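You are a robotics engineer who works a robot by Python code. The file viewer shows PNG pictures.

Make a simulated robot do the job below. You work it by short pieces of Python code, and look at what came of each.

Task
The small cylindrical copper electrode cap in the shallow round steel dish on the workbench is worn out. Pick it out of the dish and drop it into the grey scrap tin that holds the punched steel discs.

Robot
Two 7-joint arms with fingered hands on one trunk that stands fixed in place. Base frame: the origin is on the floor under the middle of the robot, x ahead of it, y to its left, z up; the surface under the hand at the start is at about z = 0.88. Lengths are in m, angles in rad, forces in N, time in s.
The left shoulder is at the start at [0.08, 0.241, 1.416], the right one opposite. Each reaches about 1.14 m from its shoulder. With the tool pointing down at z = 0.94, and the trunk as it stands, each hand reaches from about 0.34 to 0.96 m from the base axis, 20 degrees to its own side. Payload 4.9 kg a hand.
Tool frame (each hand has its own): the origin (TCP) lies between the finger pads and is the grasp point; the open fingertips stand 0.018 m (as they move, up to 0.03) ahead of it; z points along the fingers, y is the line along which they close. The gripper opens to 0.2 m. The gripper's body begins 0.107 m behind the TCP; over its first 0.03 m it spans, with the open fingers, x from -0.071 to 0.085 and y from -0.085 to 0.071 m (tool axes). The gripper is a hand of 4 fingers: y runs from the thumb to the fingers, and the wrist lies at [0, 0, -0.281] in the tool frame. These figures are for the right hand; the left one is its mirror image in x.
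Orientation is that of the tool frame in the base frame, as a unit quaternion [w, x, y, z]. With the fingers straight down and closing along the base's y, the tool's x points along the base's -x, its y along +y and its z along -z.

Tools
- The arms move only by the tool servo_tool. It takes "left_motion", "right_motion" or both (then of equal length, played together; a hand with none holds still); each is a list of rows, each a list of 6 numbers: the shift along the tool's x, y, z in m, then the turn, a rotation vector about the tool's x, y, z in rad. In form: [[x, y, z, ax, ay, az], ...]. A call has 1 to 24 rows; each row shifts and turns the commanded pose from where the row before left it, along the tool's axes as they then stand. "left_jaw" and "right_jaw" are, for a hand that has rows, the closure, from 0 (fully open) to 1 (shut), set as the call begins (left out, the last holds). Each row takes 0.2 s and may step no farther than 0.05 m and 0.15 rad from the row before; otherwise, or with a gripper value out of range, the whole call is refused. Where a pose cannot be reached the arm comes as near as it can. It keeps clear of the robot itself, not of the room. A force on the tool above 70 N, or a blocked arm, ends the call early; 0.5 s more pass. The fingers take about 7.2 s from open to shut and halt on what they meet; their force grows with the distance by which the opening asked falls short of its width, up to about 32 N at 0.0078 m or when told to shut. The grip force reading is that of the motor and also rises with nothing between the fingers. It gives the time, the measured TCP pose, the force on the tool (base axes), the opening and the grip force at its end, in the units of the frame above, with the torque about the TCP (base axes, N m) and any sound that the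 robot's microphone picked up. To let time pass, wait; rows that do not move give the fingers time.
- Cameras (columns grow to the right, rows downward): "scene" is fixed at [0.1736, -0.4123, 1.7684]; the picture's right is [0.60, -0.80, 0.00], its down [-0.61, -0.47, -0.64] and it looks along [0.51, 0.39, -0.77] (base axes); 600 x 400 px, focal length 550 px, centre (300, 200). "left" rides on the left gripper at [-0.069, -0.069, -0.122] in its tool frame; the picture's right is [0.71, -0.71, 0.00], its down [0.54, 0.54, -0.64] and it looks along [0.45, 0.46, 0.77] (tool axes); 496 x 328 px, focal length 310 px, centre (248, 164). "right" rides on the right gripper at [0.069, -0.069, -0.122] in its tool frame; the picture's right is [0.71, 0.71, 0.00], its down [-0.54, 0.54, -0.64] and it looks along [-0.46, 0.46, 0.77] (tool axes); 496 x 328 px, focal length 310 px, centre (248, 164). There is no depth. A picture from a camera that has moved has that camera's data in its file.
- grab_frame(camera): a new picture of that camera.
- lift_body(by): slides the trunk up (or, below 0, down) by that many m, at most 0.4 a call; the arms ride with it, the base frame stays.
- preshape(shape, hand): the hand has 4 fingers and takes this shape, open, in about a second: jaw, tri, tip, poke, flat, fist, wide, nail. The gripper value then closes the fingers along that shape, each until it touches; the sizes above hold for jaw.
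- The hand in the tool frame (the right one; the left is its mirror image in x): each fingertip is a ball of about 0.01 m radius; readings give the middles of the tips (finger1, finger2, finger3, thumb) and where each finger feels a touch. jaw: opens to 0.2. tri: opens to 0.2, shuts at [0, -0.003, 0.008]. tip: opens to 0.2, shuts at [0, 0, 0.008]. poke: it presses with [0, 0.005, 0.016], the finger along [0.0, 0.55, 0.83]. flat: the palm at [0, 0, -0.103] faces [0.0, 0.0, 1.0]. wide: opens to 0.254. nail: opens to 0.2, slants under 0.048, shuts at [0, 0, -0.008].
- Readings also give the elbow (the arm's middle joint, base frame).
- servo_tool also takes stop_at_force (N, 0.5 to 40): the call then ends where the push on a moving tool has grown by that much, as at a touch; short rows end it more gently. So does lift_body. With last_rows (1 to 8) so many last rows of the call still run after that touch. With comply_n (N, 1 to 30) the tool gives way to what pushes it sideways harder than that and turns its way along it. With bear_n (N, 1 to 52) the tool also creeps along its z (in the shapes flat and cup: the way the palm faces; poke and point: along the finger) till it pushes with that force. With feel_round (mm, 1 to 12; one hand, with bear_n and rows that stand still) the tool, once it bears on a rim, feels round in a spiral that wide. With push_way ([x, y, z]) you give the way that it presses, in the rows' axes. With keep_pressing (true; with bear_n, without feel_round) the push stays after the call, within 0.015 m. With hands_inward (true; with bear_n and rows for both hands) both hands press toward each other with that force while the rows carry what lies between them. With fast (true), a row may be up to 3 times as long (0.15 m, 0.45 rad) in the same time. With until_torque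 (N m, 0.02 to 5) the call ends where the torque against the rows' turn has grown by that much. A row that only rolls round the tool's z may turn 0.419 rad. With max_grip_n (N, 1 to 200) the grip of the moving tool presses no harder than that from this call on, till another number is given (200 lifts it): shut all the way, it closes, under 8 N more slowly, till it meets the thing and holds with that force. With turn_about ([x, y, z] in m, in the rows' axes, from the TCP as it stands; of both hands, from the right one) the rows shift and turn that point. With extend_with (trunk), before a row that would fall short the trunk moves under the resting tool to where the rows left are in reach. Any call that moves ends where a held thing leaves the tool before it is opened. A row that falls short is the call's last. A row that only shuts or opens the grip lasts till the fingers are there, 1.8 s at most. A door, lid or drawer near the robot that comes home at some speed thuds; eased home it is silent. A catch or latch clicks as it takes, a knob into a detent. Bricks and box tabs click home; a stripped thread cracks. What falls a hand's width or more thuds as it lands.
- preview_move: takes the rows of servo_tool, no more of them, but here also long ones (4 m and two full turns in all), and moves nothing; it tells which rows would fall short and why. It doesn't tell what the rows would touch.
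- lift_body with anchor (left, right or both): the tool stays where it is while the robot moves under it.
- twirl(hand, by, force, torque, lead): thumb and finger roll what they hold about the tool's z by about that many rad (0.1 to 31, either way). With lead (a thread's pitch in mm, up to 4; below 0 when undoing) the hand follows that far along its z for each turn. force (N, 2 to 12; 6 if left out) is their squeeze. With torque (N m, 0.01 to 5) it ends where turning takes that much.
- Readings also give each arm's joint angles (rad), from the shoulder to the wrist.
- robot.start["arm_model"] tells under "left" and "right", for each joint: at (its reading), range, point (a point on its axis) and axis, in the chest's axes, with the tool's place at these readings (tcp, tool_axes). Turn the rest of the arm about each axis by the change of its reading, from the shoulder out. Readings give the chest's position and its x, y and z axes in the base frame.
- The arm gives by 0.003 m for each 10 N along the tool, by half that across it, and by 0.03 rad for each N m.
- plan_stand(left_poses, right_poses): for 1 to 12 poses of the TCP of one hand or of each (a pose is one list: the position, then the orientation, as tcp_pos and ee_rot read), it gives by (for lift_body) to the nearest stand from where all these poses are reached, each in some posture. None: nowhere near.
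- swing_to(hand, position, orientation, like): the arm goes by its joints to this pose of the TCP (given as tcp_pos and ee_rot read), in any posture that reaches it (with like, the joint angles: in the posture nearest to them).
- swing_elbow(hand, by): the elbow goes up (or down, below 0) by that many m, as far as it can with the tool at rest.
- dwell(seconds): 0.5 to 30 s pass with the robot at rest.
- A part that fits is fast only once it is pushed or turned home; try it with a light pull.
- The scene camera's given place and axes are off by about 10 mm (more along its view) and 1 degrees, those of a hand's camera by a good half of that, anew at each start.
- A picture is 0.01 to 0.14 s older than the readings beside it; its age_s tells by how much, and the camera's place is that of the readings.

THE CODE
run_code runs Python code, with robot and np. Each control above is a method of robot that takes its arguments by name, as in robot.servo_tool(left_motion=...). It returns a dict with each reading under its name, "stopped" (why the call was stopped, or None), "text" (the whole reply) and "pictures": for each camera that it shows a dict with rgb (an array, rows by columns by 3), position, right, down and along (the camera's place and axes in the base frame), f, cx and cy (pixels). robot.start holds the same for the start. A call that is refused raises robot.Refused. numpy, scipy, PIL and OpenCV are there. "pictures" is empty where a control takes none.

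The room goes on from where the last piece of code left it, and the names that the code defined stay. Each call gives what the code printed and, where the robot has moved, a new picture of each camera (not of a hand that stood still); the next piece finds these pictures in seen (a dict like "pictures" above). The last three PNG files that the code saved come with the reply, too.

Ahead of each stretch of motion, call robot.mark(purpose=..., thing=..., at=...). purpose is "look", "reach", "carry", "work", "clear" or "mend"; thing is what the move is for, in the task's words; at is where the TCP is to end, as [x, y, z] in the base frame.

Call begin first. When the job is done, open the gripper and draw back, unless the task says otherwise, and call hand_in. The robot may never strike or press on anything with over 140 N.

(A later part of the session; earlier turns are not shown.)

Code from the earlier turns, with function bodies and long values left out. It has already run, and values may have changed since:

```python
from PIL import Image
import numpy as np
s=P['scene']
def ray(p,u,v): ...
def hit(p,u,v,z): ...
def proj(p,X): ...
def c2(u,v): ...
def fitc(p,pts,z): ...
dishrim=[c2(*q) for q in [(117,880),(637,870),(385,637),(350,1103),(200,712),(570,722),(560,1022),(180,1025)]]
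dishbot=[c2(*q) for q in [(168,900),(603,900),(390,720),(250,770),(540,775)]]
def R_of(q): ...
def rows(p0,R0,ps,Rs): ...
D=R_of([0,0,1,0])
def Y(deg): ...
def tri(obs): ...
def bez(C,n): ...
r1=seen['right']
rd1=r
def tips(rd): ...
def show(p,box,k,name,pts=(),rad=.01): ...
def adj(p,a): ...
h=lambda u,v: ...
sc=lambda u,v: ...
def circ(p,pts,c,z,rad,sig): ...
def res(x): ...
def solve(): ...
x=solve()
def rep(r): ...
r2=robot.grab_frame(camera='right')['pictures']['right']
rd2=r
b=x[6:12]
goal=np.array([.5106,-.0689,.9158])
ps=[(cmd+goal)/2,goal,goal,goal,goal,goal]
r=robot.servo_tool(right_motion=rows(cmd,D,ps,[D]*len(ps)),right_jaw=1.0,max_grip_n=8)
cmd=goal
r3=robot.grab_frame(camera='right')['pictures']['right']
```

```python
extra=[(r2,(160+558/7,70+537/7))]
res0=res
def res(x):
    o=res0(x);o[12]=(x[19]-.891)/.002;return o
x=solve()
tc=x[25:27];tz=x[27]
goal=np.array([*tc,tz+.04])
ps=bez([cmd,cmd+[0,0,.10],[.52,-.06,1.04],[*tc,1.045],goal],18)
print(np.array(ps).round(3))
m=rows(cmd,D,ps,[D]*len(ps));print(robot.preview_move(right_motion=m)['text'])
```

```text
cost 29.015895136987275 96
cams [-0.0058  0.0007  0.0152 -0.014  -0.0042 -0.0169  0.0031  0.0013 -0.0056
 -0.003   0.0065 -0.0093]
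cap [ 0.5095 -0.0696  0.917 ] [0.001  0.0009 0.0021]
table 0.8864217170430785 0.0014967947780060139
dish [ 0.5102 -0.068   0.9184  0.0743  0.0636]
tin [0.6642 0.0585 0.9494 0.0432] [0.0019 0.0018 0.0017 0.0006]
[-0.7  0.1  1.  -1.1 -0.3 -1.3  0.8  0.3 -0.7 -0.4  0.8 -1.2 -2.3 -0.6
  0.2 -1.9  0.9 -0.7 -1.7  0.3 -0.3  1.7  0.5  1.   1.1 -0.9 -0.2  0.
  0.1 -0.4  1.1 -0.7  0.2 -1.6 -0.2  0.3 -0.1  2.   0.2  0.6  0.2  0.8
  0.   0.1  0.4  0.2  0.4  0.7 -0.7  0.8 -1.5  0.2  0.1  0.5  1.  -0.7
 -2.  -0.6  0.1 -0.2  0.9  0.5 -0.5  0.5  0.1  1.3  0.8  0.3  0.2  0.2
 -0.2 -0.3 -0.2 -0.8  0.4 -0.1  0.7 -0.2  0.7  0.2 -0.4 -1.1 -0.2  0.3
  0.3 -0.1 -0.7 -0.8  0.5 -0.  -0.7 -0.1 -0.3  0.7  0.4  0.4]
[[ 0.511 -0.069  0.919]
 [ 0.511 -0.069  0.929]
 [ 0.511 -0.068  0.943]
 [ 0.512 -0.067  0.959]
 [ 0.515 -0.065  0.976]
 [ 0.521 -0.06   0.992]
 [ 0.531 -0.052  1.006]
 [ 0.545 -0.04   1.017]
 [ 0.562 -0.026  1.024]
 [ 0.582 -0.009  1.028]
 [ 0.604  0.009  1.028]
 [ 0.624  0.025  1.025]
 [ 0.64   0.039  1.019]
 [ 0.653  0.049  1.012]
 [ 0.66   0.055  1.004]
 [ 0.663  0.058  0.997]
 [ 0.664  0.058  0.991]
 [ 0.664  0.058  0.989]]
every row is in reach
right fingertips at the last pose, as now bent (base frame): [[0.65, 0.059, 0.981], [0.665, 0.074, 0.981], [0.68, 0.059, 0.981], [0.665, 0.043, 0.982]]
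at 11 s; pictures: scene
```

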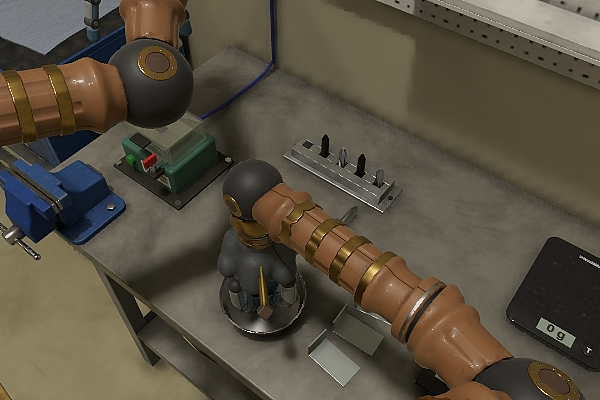

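```python
goal=np.array([*tc,.964])
ps=bez([cmd,cmd+[0,0,.09],[.52,-.06,1.03],[*tc,1.045],goal],18)
robot.mark(purpose='carry',thing='copper electrode cap to the grey scrap tin',at=goal.tolist())
r=robot.servo_tool(right_motion=rows(cmd,D,ps,[D]*len(ps)));cmd=goal
rep(r)
r4=robot.grab_frame(camera='right')['pictures']['right']
show(adj(r4,b),(90,0,400,300),4,'a.png')
```

```text
time: 12.4
right_tcp_pos: [0.5328, -0.0499, 1.0]
right_ee_rot: [-0.001, 0.0, 1.0, 0.0]
right_contact_force: [0.1, 0.6, -0.4]
right_wrist_torque: [0.0, 0.0, -0.01]
right_width: 0.0041
right_finger_force: 0.0
right_shape: jaw
right_fingertips: [[0.0128, 0.0001, 0.0094], [-0.0006, 0.0125, 0.0091], [-0.0123, 0.0, 0.0087], [-0.0008, -0.014, 0.0089]]
right_joint angles: [0.625, 1.283, -1.705, 2.091, 1.253, -1.6, -0.089]
right_elbow: [0.452, -0.4578, 1.2838]
right joints allow a turn about the tool's z of: [3.316, -2.967]
stopped in row 8 (right hand): the held thing left the tool; the commanded pose is now the measured one
at 12 s; pictures: scene, right, a.png
```

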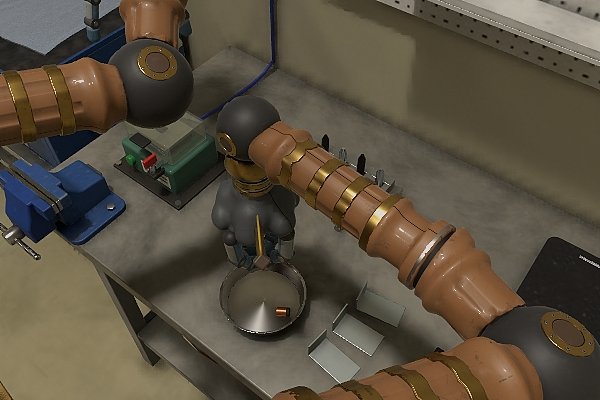

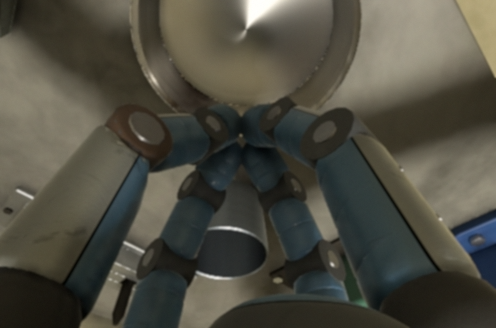

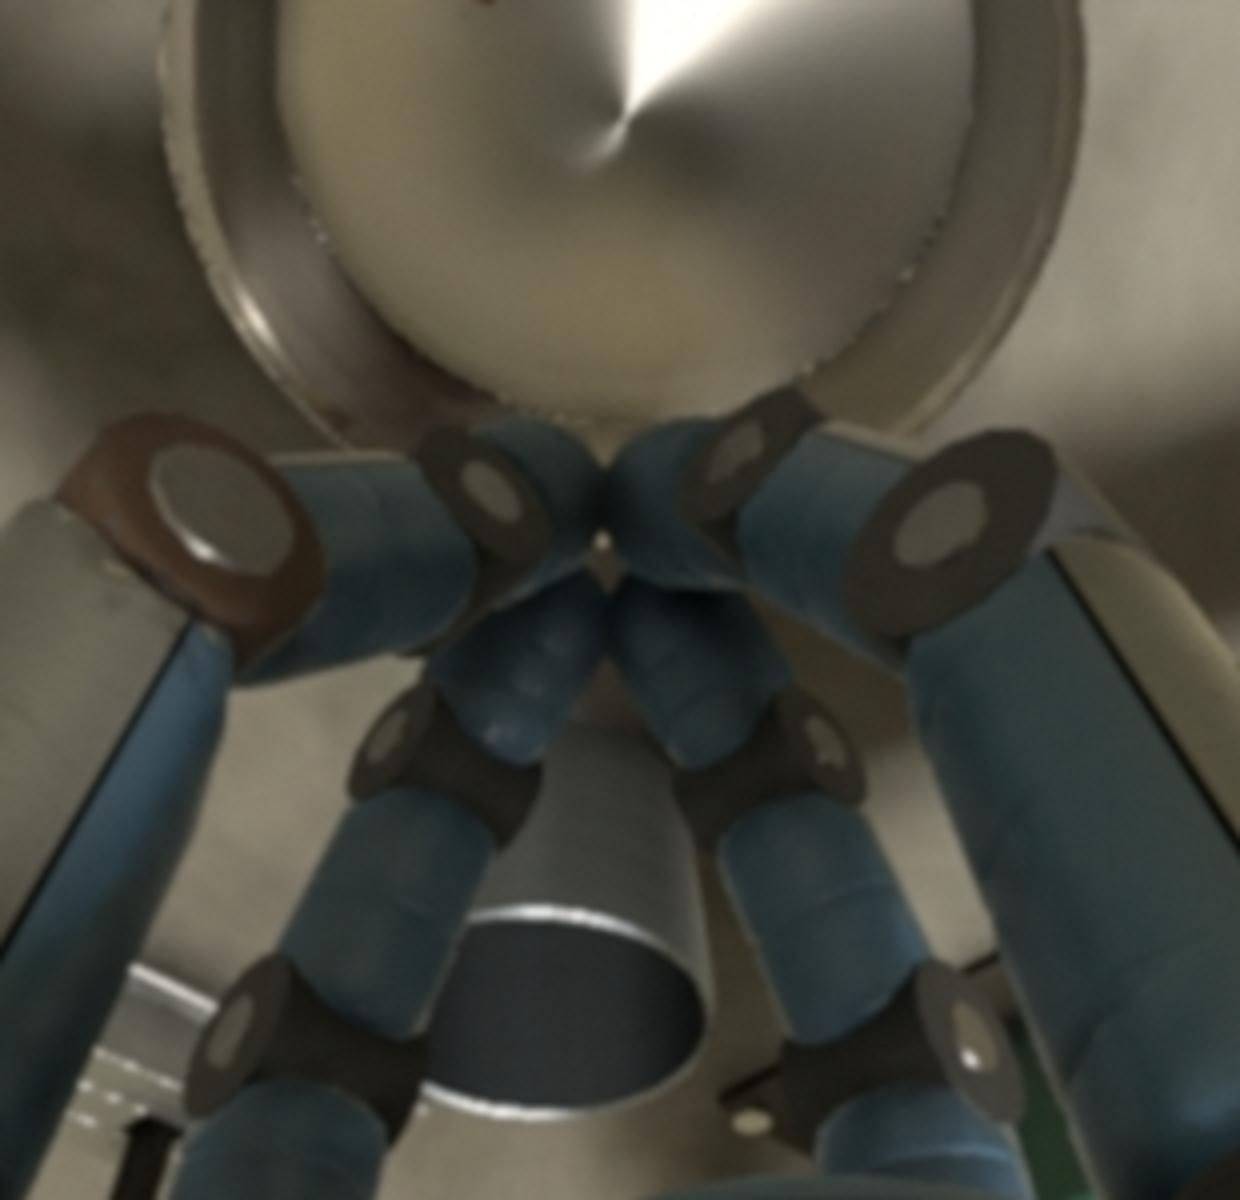

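```python
rd4=r
s4=seen['scene']
g=robot.grab_frame(camera='scene');s5=g['pictures']['scene'];print(g['text'][:200])
show(s4,(255,290,310,335),16,'a.png');show(s5,(255,290,310,335),16,'b.png')
show(s5,(210,240,320,345),9,'c.png')
S=adj(s,x[:6]);b=x[6:12]
print(hit(S,283,312,.903))
```

```text
taken
[ 0.5096 -0.1127  0.903 ]
at 13 s; pictures: a.png, b.png, c.png
```

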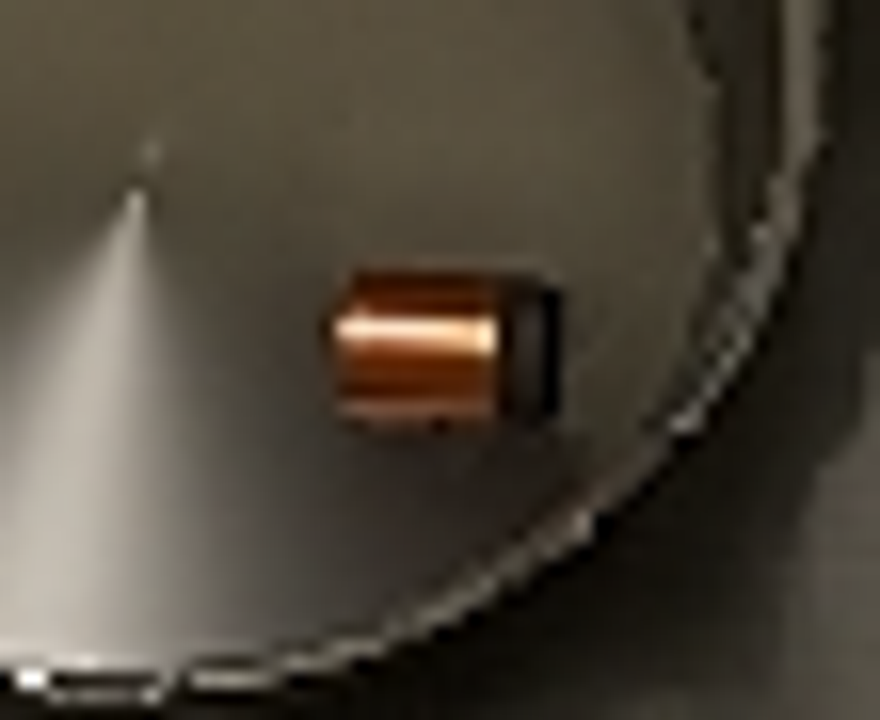

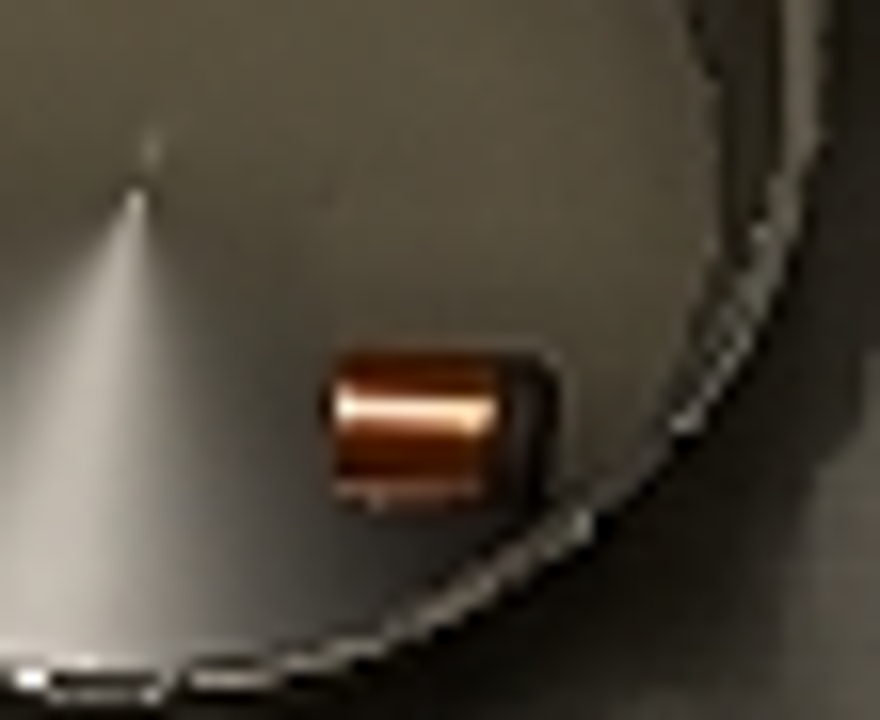

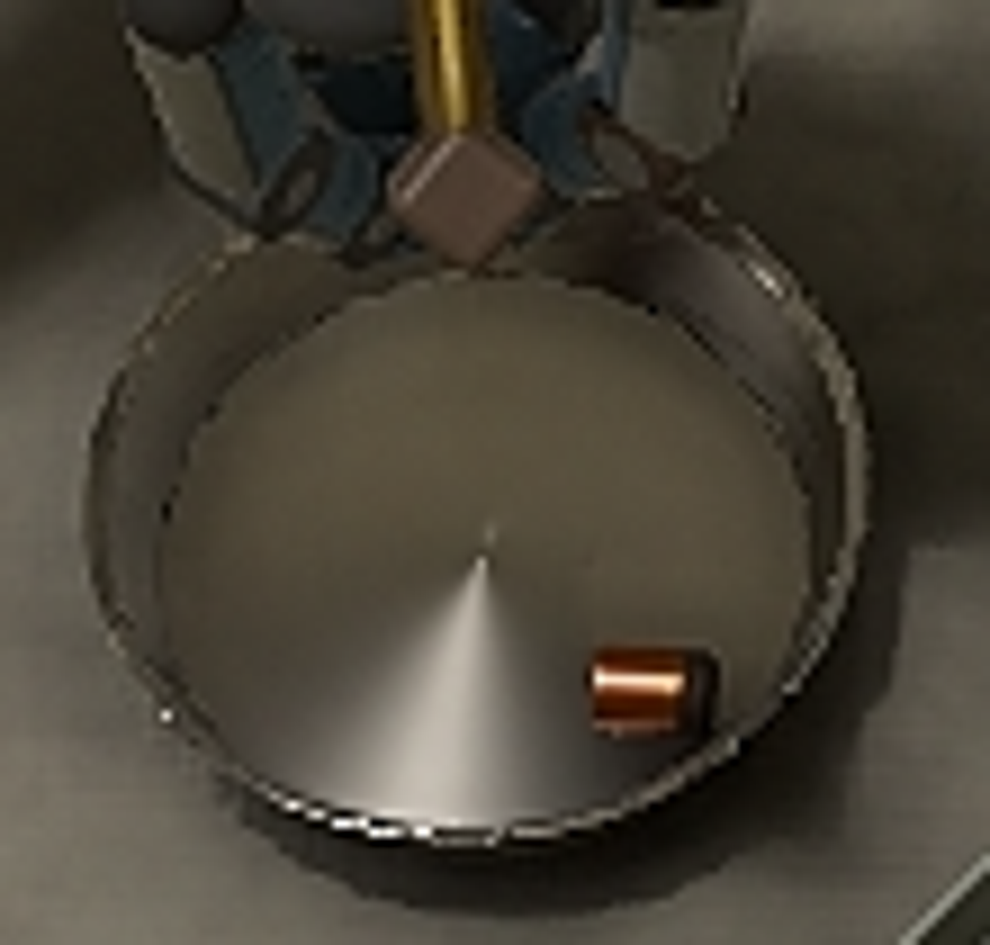

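```python
robot.mark(purpose='mend',thing='copper electrode cap',at=list(map(float,r['right_tcp_pos'])))
robot.dwell(seconds=1.5)
s6=robot.grab_frame(camera='scene')['pictures']['scene']
show(s6,(210,240,320,345),9,'a.png')
s7=robot.grab_frame(camera='scene')['pictures']['scene']
show(s7,(210,240,320,345),9,'b.png')
```

```text
at 14 s; pictures: scene, a.png, b.png
```

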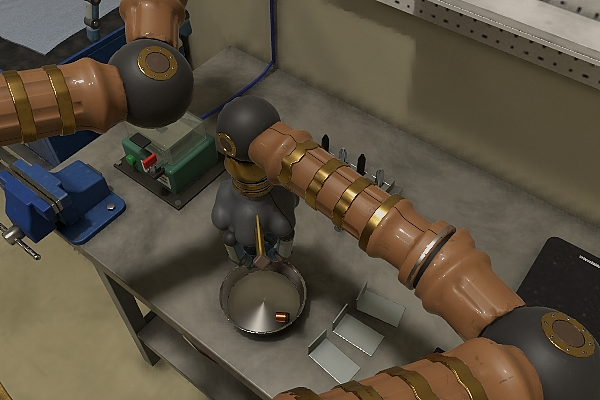

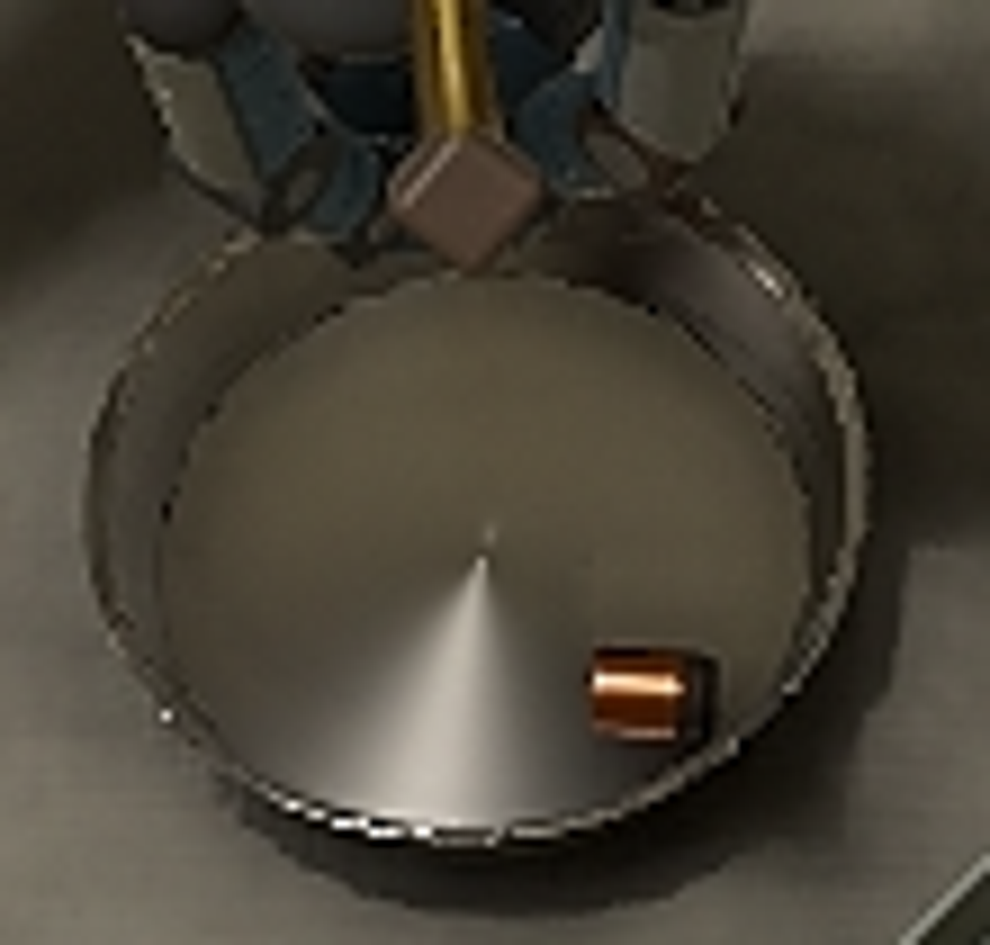

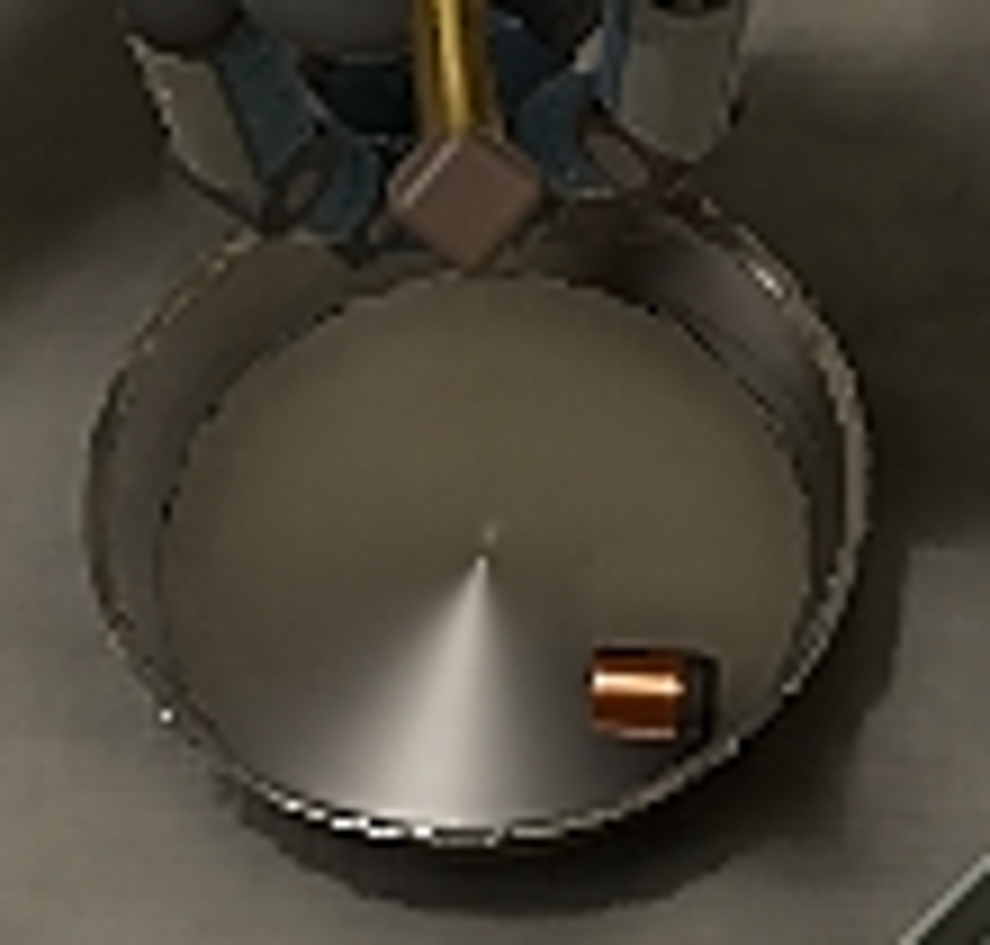

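```python
show(s7,(268,305,298,330),32,'a.png')
s9=lambda u,v:(210+u/9,240+v/9)
A=hit(S,*s9(588,692),.903);B=hit(S,*s9(716,702),.903)
C=(A+B)/2;ax=(B-A)/np.linalg.norm(B-A);dc=x[20:22]
print(A,B,C,np.linalg.norm(B-A),np.degrees(np.arctan2(ax[1],ax[0])))
print('dish centre',dc,hit(S,*s9(483,555),.894),hit(adj(r4,b),90+627/4,120/4,.894),fitc(S,dishbot,.894),fitc(S,dishrim,.92))
n=np.array([-ax[1],ax[0]])
for d in (-.025,-.018,0,.018,.025): print(d,np.linalg.norm(C[:2]+n*d-dc))
print(np.linalg.norm(B[:2]-dc))
```

```text
[ 0.4944 -0.1082  0.903 ] [ 0.5078 -0.1285  0.903 ] [ 0.5011 -0.1184  0.903 ] 0.024294091525002226 -56.5502745646012
dish centre [ 0.5102 -0.068 ] [ 0.5076 -0.0704  0.894 ] [ 0.5103 -0.0674  0.894 ] [ 0.5086 -0.0709  0.0636] [ 0.5087 -0.0687  0.0738]
-0.025 0.07079041052498543
-0.018 0.06492296968578158
0 0.051160419716802
0.018 0.04083852468414808
0.025 0.038386128600090885
0.06052080395350829
at 14 s; pictures: a.png
```

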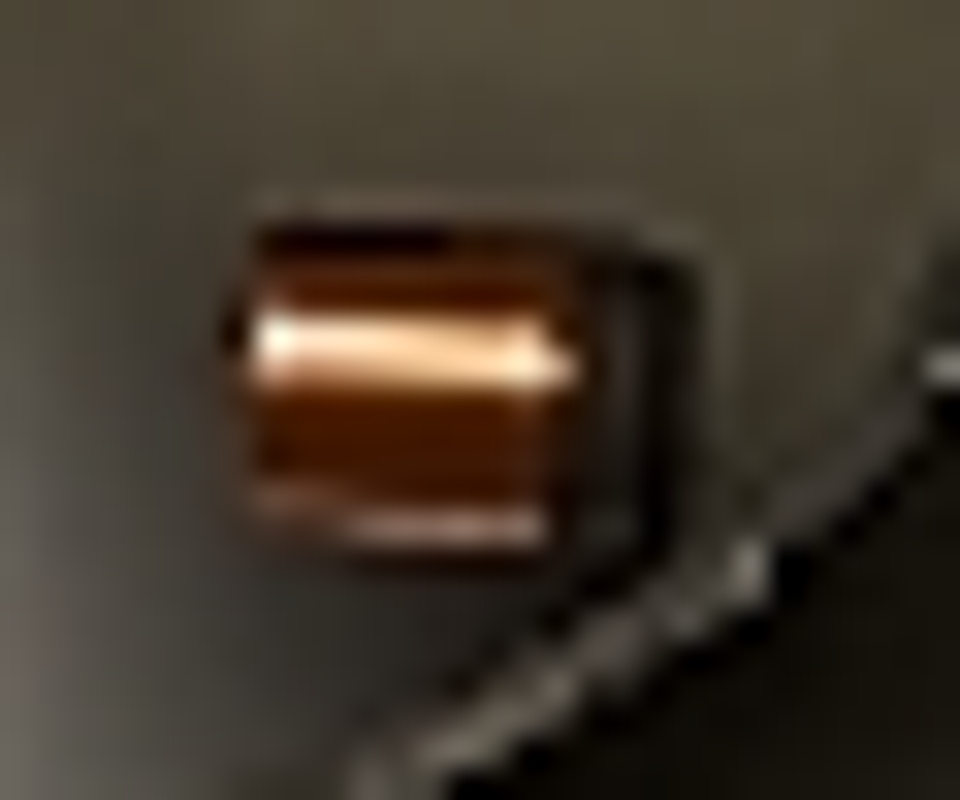

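```python
def toolhit(p,rd,u,v,xp):
    o,d=ray(adj(p,b),u,v);Ri=R_of(rd['right_ee_rot']).inv();o=Ri.apply(o-rd['right_tcp_pos']);d=Ri.apply(d)
    return o+d*(xp-o[0])/d[0]
for xp in (.010,.013):
    print(xp,toolhit(r4,rd4,90+222/4,510/4,xp),toolhit(r4,rd4,90+492/4,492/4,xp),rd4['right_fingertips'][3])
    print(xp,toolhit(r2,rd2,101,98,xp),toolhit(r2,rd2,160+182/7,70+226/7,xp),rd2['right_fingertips'][3])
    print(xp,toolhit(r1,rd1,82,88,xp),toolhit(r1,rd1,*h(248,370),xp),rd1['right_fingertips'][3])
show(s,(295,270,420,395),8,'a.png')
for nm,q,z in [('f1 top',(917,703),.912),('f1 top',(889,752),.912),('f1 bot',(918,727),.889),('f1 bot',(891,773),.889),('f2 bot',(866,783),.889),('f2 bot',(834,828),.889),('f3 bot',(817,843),.889),('f3 bot',(773,888),.889),('e1',(998,818),.889),('e2',(928,890),.889),('e3',(858,964),.889)]:
    print(nm,hit(S,q[0]/2.5,q[1]/2.5,z))
```

```text
0.01 [ 0.01   -0.0511 -0.0442] [ 0.01   -0.0256 -0.0131] [-0.0008, -0.014, 0.0089]
0.01 [ 0.01   -0.0681 -0.0442] [ 0.01   -0.042  -0.0131] [0.0, -0.029, 0.0076]
0.01 [ 0.01   -0.0725 -0.0469] [ 0.01   -0.0484 -0.016 ] [0.0005, -0.0359, 0.0085]
0.013 [ 0.013  -0.0519 -0.0482] [ 0.013  -0.0277 -0.0186] [-0.0008, -0.014, 0.0089]
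0.013 [ 0.013  -0.0681 -0.0482] [ 0.013  -0.0433 -0.0186] [0.0, -0.029, 0.0076]
0.013 [ 0.013  -0.0723 -0.0508] [ 0.013  -0.0494 -0.0214] [0.0005, -0.0359, 0.0085]
f1 top [ 0.6442 -0.1937  0.912 ]
f1 top [ 0.6    -0.2002  0.912 ]
f1 bot [ 0.6409 -0.1996  0.889 ]
f1 bot [ 0.5988 -0.2051  0.889 ]
f2 bot [ 0.5816 -0.1958  0.889 ]
f2 bot [ 0.5405 -0.1981  0.889 ]
f3 bot [ 0.5246 -0.1955  0.889 ]
f3 bot [ 0.481  -0.1915  0.889 ]
e1 [ 0.6161 -0.2818  0.889 ]
e2 [ 0.5433 -0.2727  0.889 ]
e3 [ 0.4744 -0.2649  0.889 ]
at 14 s; pictures: a.png
```

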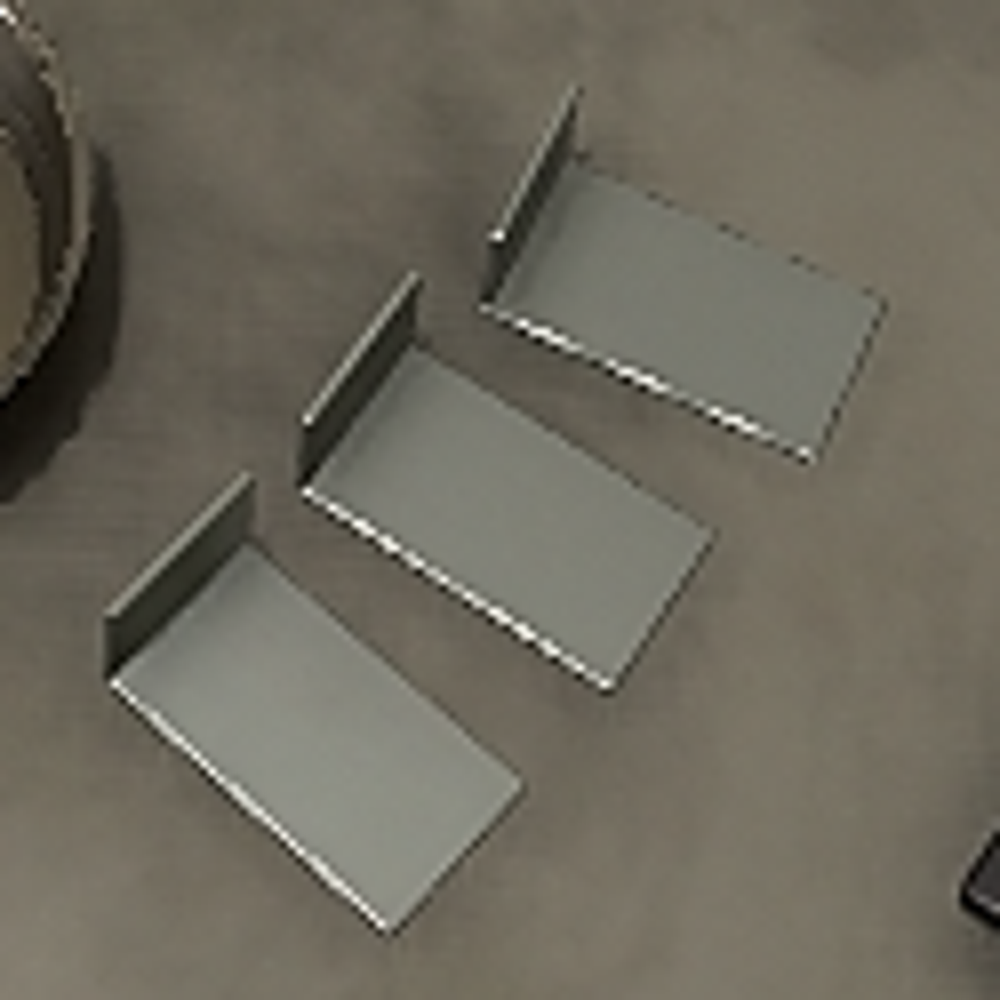

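```python
cmd=np.array(rd4['right_tcp_pos']);Rc=R_of(rd4['right_ee_rot'])
goal=np.array([*(C[:2]+n*.010),.962])
robot.mark(purpose='mend',thing='copper electrode cap',at=goal.tolist())
r=robot.preshape(shape='nail',hand='right');rep(r)
N=24
ps=bez([cmd,[*goal[:2],1.0],goal],N)
ss=lambda t:t*t*(3-2*t)
Rs=[Y(-56.5*ss((i+1)/N)) for i in range(N)]
r=robot.servo_tool(right_motion=rows(cmd,Rc,ps,Rs),right_jaw=0.86);cmd=goal;Rc=Rs[-1]
rep(r)
```

```text
time: 15.1
right_tcp_pos: [0.5325, -0.05, 1.0001]
right_ee_rot: [-0.001, 0.0, 1.0, 0.001]
right_contact_force: [0.0, -0.3, -0.2]
right_wrist_torque: [0.02, 0.0, -0.01]
right_width: 0.1953
right_finger_force: 0.1
right_shape: nail
right_fingertips: [[0.1445, 0.0, -0.0112], [0.0009, 0.1032, 0.0121], [-0.1368, 0.0004, -0.0045], [-0.0007, -0.1076, 0.01]]
right_joint angles: [0.625, 1.283, -1.705, 2.093, 1.251, -1.599, -0.089]
right_elbow: [0.4487, -0.4587, 1.2819]
time: 20.2
right_tcp_pos: [0.5092, -0.1126, 0.9629]
right_ee_rot: [-0.002, 0.473, 0.881, 0.002]
right_contact_force: [0.7, 0.0, -0.5]
right_wrist_torque: [0.0, -0.02, 0.01]
right_width: 0.0287
right_finger_force: 0.0
right_shape: nail
right_fingertips: [[0.1445, 0.0, -0.0112], [0.0001, 0.0242, -0.0084], [-0.1467, -0.0005, -0.0133], [-0.0003, -0.0239, -0.0082]]
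right_joint angles: [0.829, 1.117, -1.744, 2.173, 1.098, -1.689, 0.77]
right_elbow: [0.3783, -0.5049, 1.2158]
right joints allow a turn about the tool's z of: [2.443, -4.014]
at 20 s; pictures: scene, right
```

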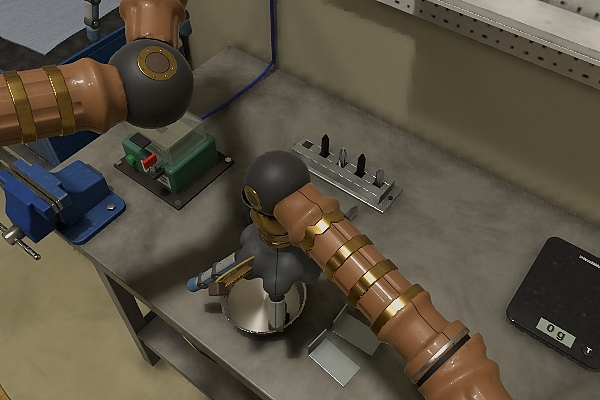

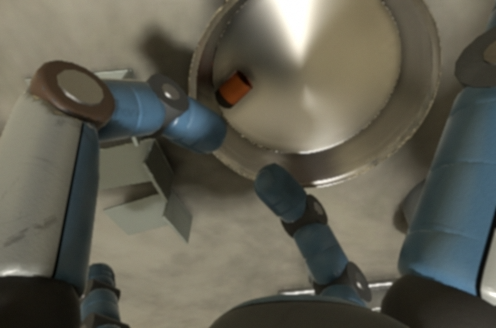

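```python
r5=seen['right'];rd5=r;H=adj(r5,b)
show(H,(140,0,450,260),4,'a.png',tips(r))
show(H,(195,55,275,125),14,'b.png')
print(toolhit(r5,rd5,81,87,.012),toolhit(r5,rd5,168,91,.012))
print(tips(r))
```

```text
[ 0.012  -0.0719 -0.0481] [ 0.012  -0.0495 -0.0191]
[[ 0.4294  0.0078  0.9749]
 [ 0.5293 -0.0992  0.9713]
 [ 0.5899 -0.2352  0.9754]
 [ 0.4895 -0.1261  0.9711]]
at 20 s; pictures: a.png, b.png
```

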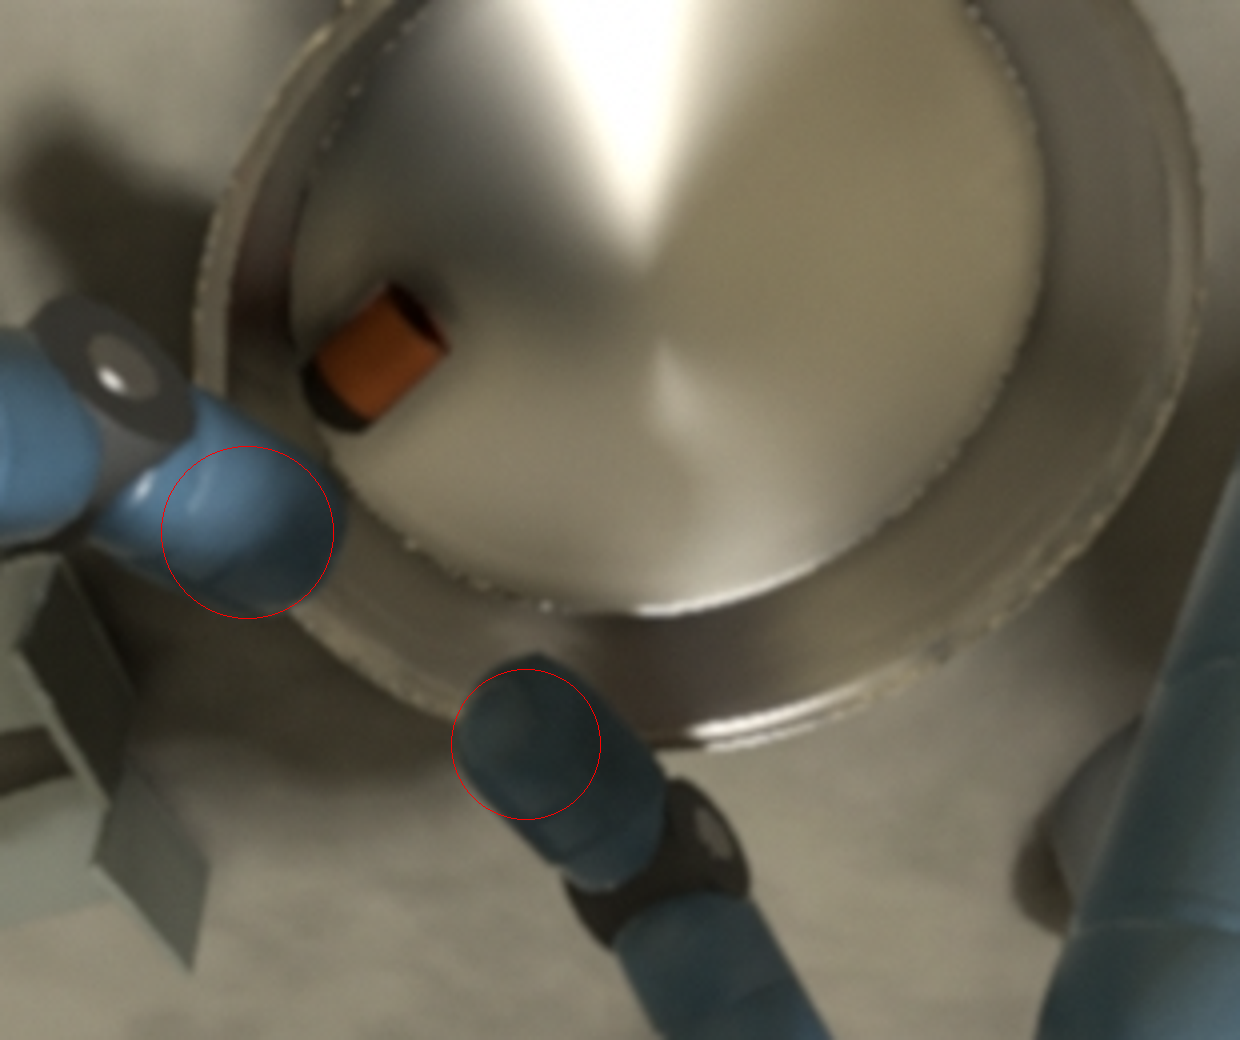

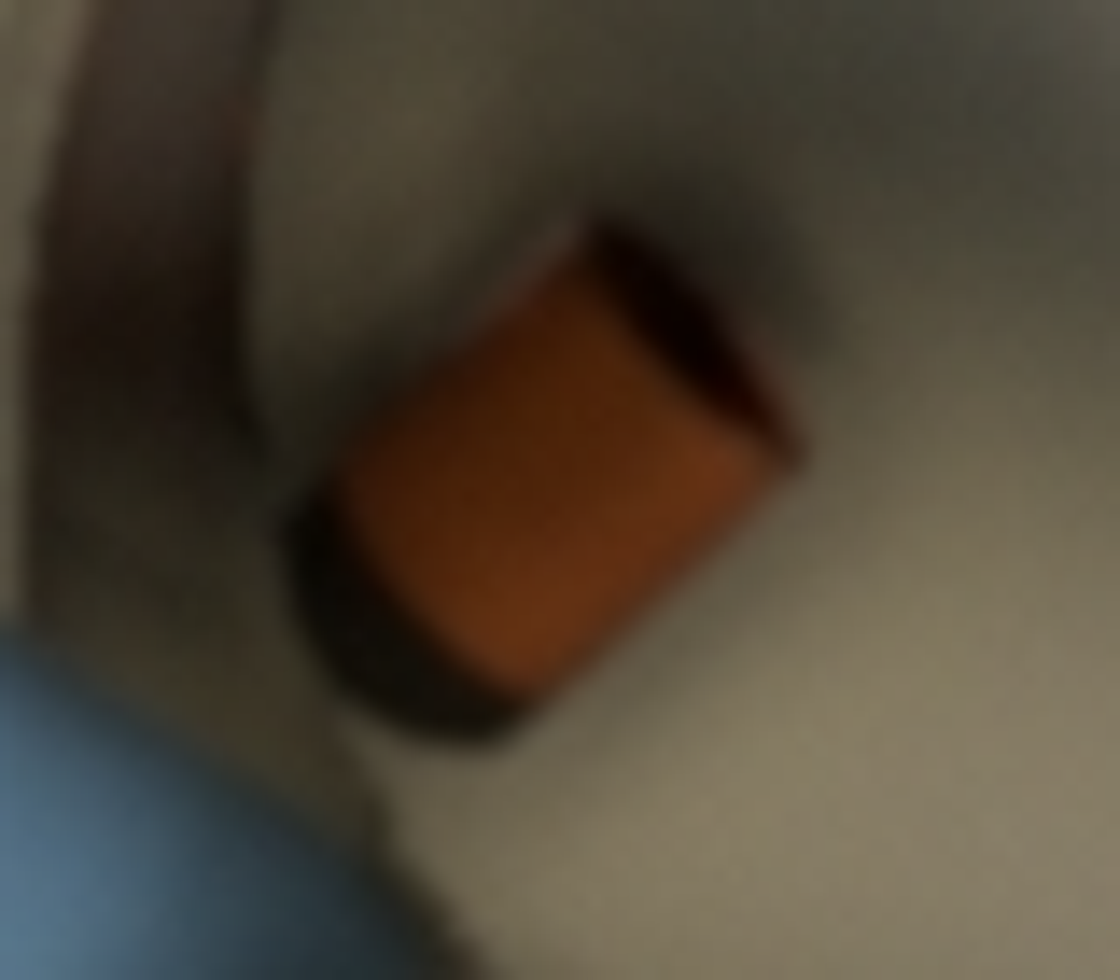

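```python
a4=lambda u,v:(140+u/4,v/4);b14=lambda u,v:(195+u/14,55+v/14)
fl=[a4(*q) for q in [(292,280),(410,542),(650,615),(920,495),(1046,220),(1000,50),(355,90)]]
ri=[a4(*q) for q in [(198,300),(235,180),(322,35),(420,705),(720,748),(1000,625),(1203,280),(1170,70)]]
print('floor',fitc(H,fl,.894))
for z in (.915,.92,.925): print('rim',z,fitc(H,ri,z))
A=hit(H,*b14(700,340),.902);B=hit(H,*b14(385,640),.902);C=(A+B)/2;ax=(B-A)/np.linalg.norm(B-A)
print(A,B,C,np.linalg.norm(B-A),np.degrees(np.arctan2(ax[1],ax[0])))
for e in [((590,220),(335,480)),((806,458),(535,710))]:
    d=hit(H,*b14(*e[1]),.902)-hit(H,*b14(*e[0]),.902);print(np.degrees(np.arctan2(d[1],d[0])))
print('dia',np.linalg.norm(hit(H,*b14(590,220),.902)-hit(H,*b14(806,458),.902)))
dc=fitc(H,fl,.894)[:2];n=np.array([-ax[1],ax[0]]);print('ax,n coords',(C[:2]-dc)@ax[:2],(C[:2]-dc)@n)
def clear(tipn,tipa,hh,sgn,chain):
    pts=[]
    for (p,r_),(q,r2_) in zip(chain,chain[1:]):
        for t in np.linspace(0,1,15): pts.append((np.array(p)*(1-t)+np.array(q)*t,r_*(1-t)+r2_*t))
    best=1
    w0=np.array([.0635,0]);w1=np.array([.072,.026])
    for (o,u),rr in pts:
        P_=np.array([np.hypot(tipn+sgn*o,tipa),hh+u]);t=np.clip((P_-w0)@(w1-w0)/((w1-w0)@(w1-w0)),0,1)
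        best=min(best,np.linalg.norm(P_-w0-t*(w1-w0))-rr)
    return best
tipc=[((0,0),.0105),((.014,.024),.0125),((.039,.055),.013)];nailc=[((0,0),.0105),((.0255,.011),.0125),((.048,.04),.013)]
pa=(C[:2]-dc)@ax[:2]
print('nail',clear(-.024,pa,.011,-1,nailc))
for hh in (.035,.03,.026,.022,.018,.014,.012):
    print(hh,[(t,round(clear(t,pa,hh,-1,tipc)*1000,1)) for t in (-.05,-.046,-.042,-.038,-.034,-.03,-.024)])
```

```text
floor [ 0.5113 -0.0689  0.0623]
rim 0.915 [ 0.5157 -0.0685  0.0767]
rim 0.92 [ 0.5128 -0.0691  0.0745]
rim 0.925 [ 0.5099 -0.0697  0.0723]
[ 0.4986 -0.1079  0.902 ] [ 0.5108 -0.1258  0.902 ] [ 0.5047 -0.1168  0.902 ] 0.021759180963406368 -55.7332465443749
-54.81003624404599
-55.42856755775971
dia 0.015309565760621154
ax,n coords 0.03589952767093242 -0.032460942995937964
nail -0.005637752836358121
0.035 [(-0.05, np.float64(3.3)), (-0.046, np.float64(5.8)), (-0.042, np.float64(8.5)), (-0.038, np.float64(11.2)), (-0.034, np.float64(13.7)), (-0.03, np.float64(16.2)), (-0.024, np.float64(19.6))]
0.03 [(-0.05, np.float64(0.6)), (-0.046, np.float64(3.4)), (-0.042, np.float64(6.1)), (-0.038, np.float64(8.8)), (-0.034, np.float64(11.4)), (-0.03, np.float64(14.0)), (-0.024, np.float64(17.5))]
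0.026 [(-0.05, np.float64(-1.4)), (-0.046, np.float64(1.4)), (-0.042, np.float64(4.2)), (-0.038, np.float64(6.9)), (-0.034, np.float64(9.6)), (-0.03, np.float64(12.2)), (-0.024, np.float64(15.8))]
0.022 [(-0.05, np.float64(-3.4)), (-0.046, np.float64(-0.6)), (-0.042, np.float64(2.2)), (-0.038, np.float64(5.0)), (-0.034, np.float64(7.7)), (-0.03, np.float64(10.3)), (-0.024, np.float64(14.1))]
0.018 [(-0.05, np.float64(-5.4)), (-0.046, np.float64(-2.6)), (-0.042, np.float64(0.3)), (-0.038, np.float64(3.1)), (-0.034, np.float64(5.8)), (-0.03, np.float64(8.5)), (-0.024, np.float64(12.3))]
0.014 [(-0.05, np.float64(-7.5)), (-0.046, np.float64(-4.6)), (-0.042, np.float64(-1.7)), (-0.038, np.float64(1.1)), (-0.034, np.float64(3.9)), (-0.03, np.float64(6.6)), (-0.024, np.float64(10.5))]
0.012 [(-0.05, np.float64(-8.5)), (-0.046, np.float64(-5.6)), (-0.042, np.float64(-2.7)), (-0.038, np.float64(0.1)), (-0.034, np.float64(2.9)), (-0.03, np.float64(5.6)), (-0.024, np.float64(9.6))]
at 20 s; pictures: none, as the robot has not moved
```

```python
ang=np.radians(-55.5);av=np.array([np.cos(ang),np.sin(ang)]);n=np.array([-av[1],av[0]]);Rg=Y(-55.5)
pa=(C[:2]-dc)@av+.0007
def tcp_for(tn,hh): return np.array([*(dc+av*pa+n*(tn+.024)),.895+hh+.008])
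goal=tcp_for(-.046,.049)
robot.mark(purpose='mend',thing='copper electrode cap',at=tcp_for(-.023,.0125).tolist())
robot.preshape(shape='tip',hand='right')
ps=bez([cmd,[*goal[:2],cmd[2]],goal],22)
r=robot.servo_tool(right_motion=rows(cmd,Rc,ps,[Rg]*22),right_jaw=0.86);cmd=goal;Rc=Rg
rep(r)
if r['stopped'] is None and r['right_width']<.034:
    ps=[tcp_for(*q) for q in [(-.046,.043),(-.046,.036),(-.046,.030),(-.045,.0255),(-.043,.023),(-.040,.0215),(-.037,.0195),(-.034,.0175),(-.031,.0155),(-.028,.014),(-.025,.013),(-.023,.0125)]]
    r=robot.servo_tool(right_motion=rows(cmd,Rc,ps,[Rg]*len(ps)),stop_at_force=4);cmd=ps[-1]
    rep(r)
r6=robot.grab_frame(camera='right')['pictures']['right'];rd6=r
show(adj(r6,b),(160,60,330,220),7,'a.png',tips(r))
```

```text
time: 26.0
right_tcp_pos: [0.5135, -0.1104, 0.953]
right_ee_rot: [-0.002, 0.466, 0.885, 0.0]
right_contact_force: [0.3, -0.5, 0.3]
right_wrist_torque: [-0.02, -0.02, -0.03]
right_width: 0.0276
right_finger_force: 0.1
right_shape: tip
right_fingertips: [[0.1457, 0.0004, -0.0126], [0.0, 0.0244, 0.0079], [-0.1467, -0.0005, -0.0133], [0.0, -0.0229, 0.0087]]
right_joint angles: [0.826, 1.11, -1.756, 2.152, 1.086, -1.676, 0.742]
right_elbow: [0.3792, -0.5059, 1.2104]
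right joints allow a turn about the tool's z of: [2.443, -4.014]
time: 28.3
right_tcp_pos: [0.5194, -0.1087, 0.9235]
right_ee_rot: [-0.002, 0.466, 0.885, 0.0]
right_contact_force: [0.4, 0.1, 0.5]
right_wrist_torque: [0.0, 0.02, -0.01]
right_width: 0.0287
right_finger_force: 0.0
right_shape: tip
right_fingertips: [[0.1457, 0.0004, -0.0126], [0.0, 0.0244, 0.0079], [-0.1467, -0.0005, -0.0133], [0.0004, -0.0241, 0.0081]]
right_touch: [-, -, -, [-0.0005, -0.0194, 0.0144]]
right_joint angles: [0.822, 1.082, -1.791, 2.103, 1.042, -1.642, 0.716]
right_elbow: [0.3769, -0.4977, 1.1959]
right joints allow a turn about the tool's z of: [2.618, -4.014]
stopped in row 8 (right hand): the force on the tool changed by as much as was asked; the commanded pose now lies on the row's line, as far along as the tool got
at 28 s; pictures: scene, right, a.png
```

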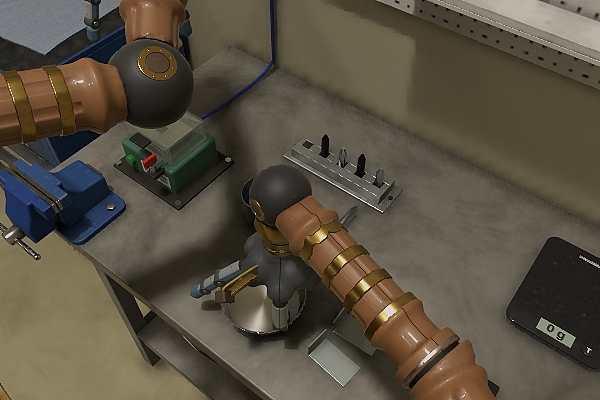

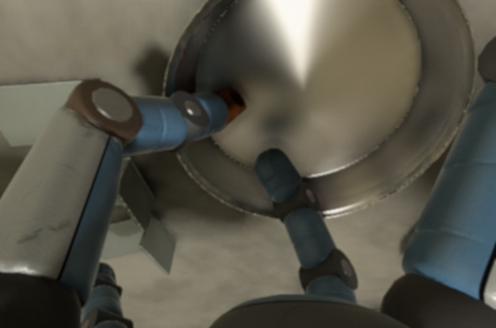

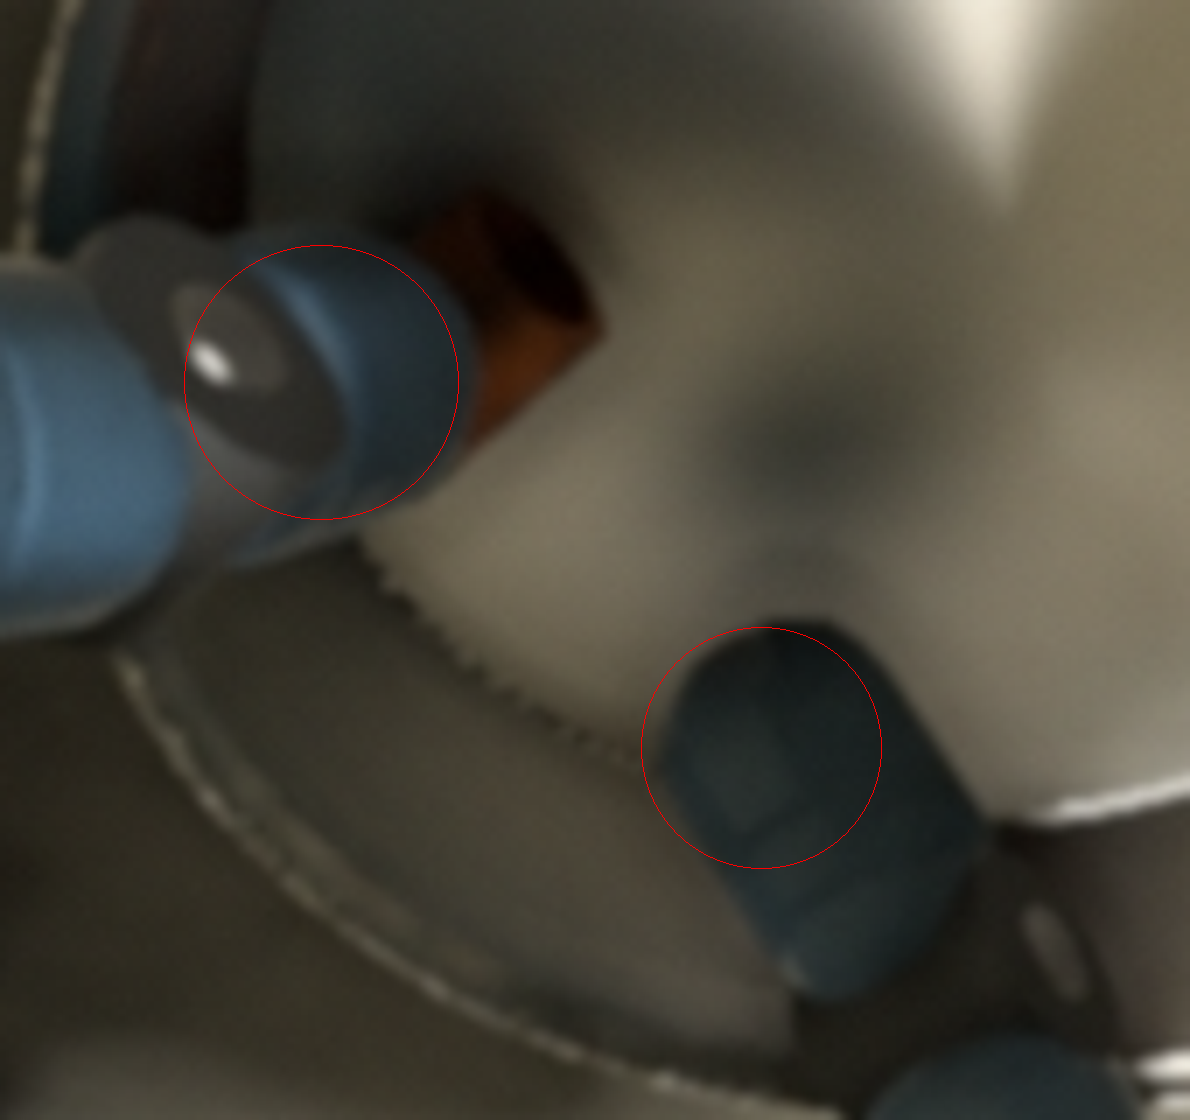

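```python
H=adj(r6,b);c7=lambda u,v:(160+u/7,60+v/7)
show(H,(150,0,496,240),4,'a.png')
fl=[c7(247,150),c7(360,535),c7(500,690),c7(640,762),c7(1060,815),(420,70),(405,122),(411,22),(375,152)]
print('floor',fitc(H,fl,.894),dc)
A6=hit(H,*c7(540,258),.902);print('open end',A6,A,(A6-A)[:2]@n,(A6-A)[:2]@av)
d=hit(H,*c7(470,455),.902)-hit(H,*c7(606,330),.902);print(np.degrees(np.arctan2(d[1],d[0])))
th=tips(rd6)[3];print('thumb',th,(th[:2]-A6[:2])@n,(th[:2]-A6[:2])@av)
s8=seen['scene']
im=Image.new('RGB',(1500,750))
for i,p in enumerate((s,s8)): im.paste(Image.fromarray(p['rgb']).crop((205,240,355,390)).resize((750,750),Image.BICUBIC),(750*i,0))
im.save('b.png')
```

```text
floor [ 0.5106 -0.0686  0.0619] [ 0.5113 -0.0689]
open end [ 0.499  -0.1061  0.902 ] [ 0.4986 -0.1079  0.902 ] 0.001386823888408775 -0.0012127800057832741
-53.82755266798361
thumb [ 0.4993 -0.122   0.9154] -0.008806598670334493 0.013268554850563644
at 28 s; pictures: a.png, b.png
```

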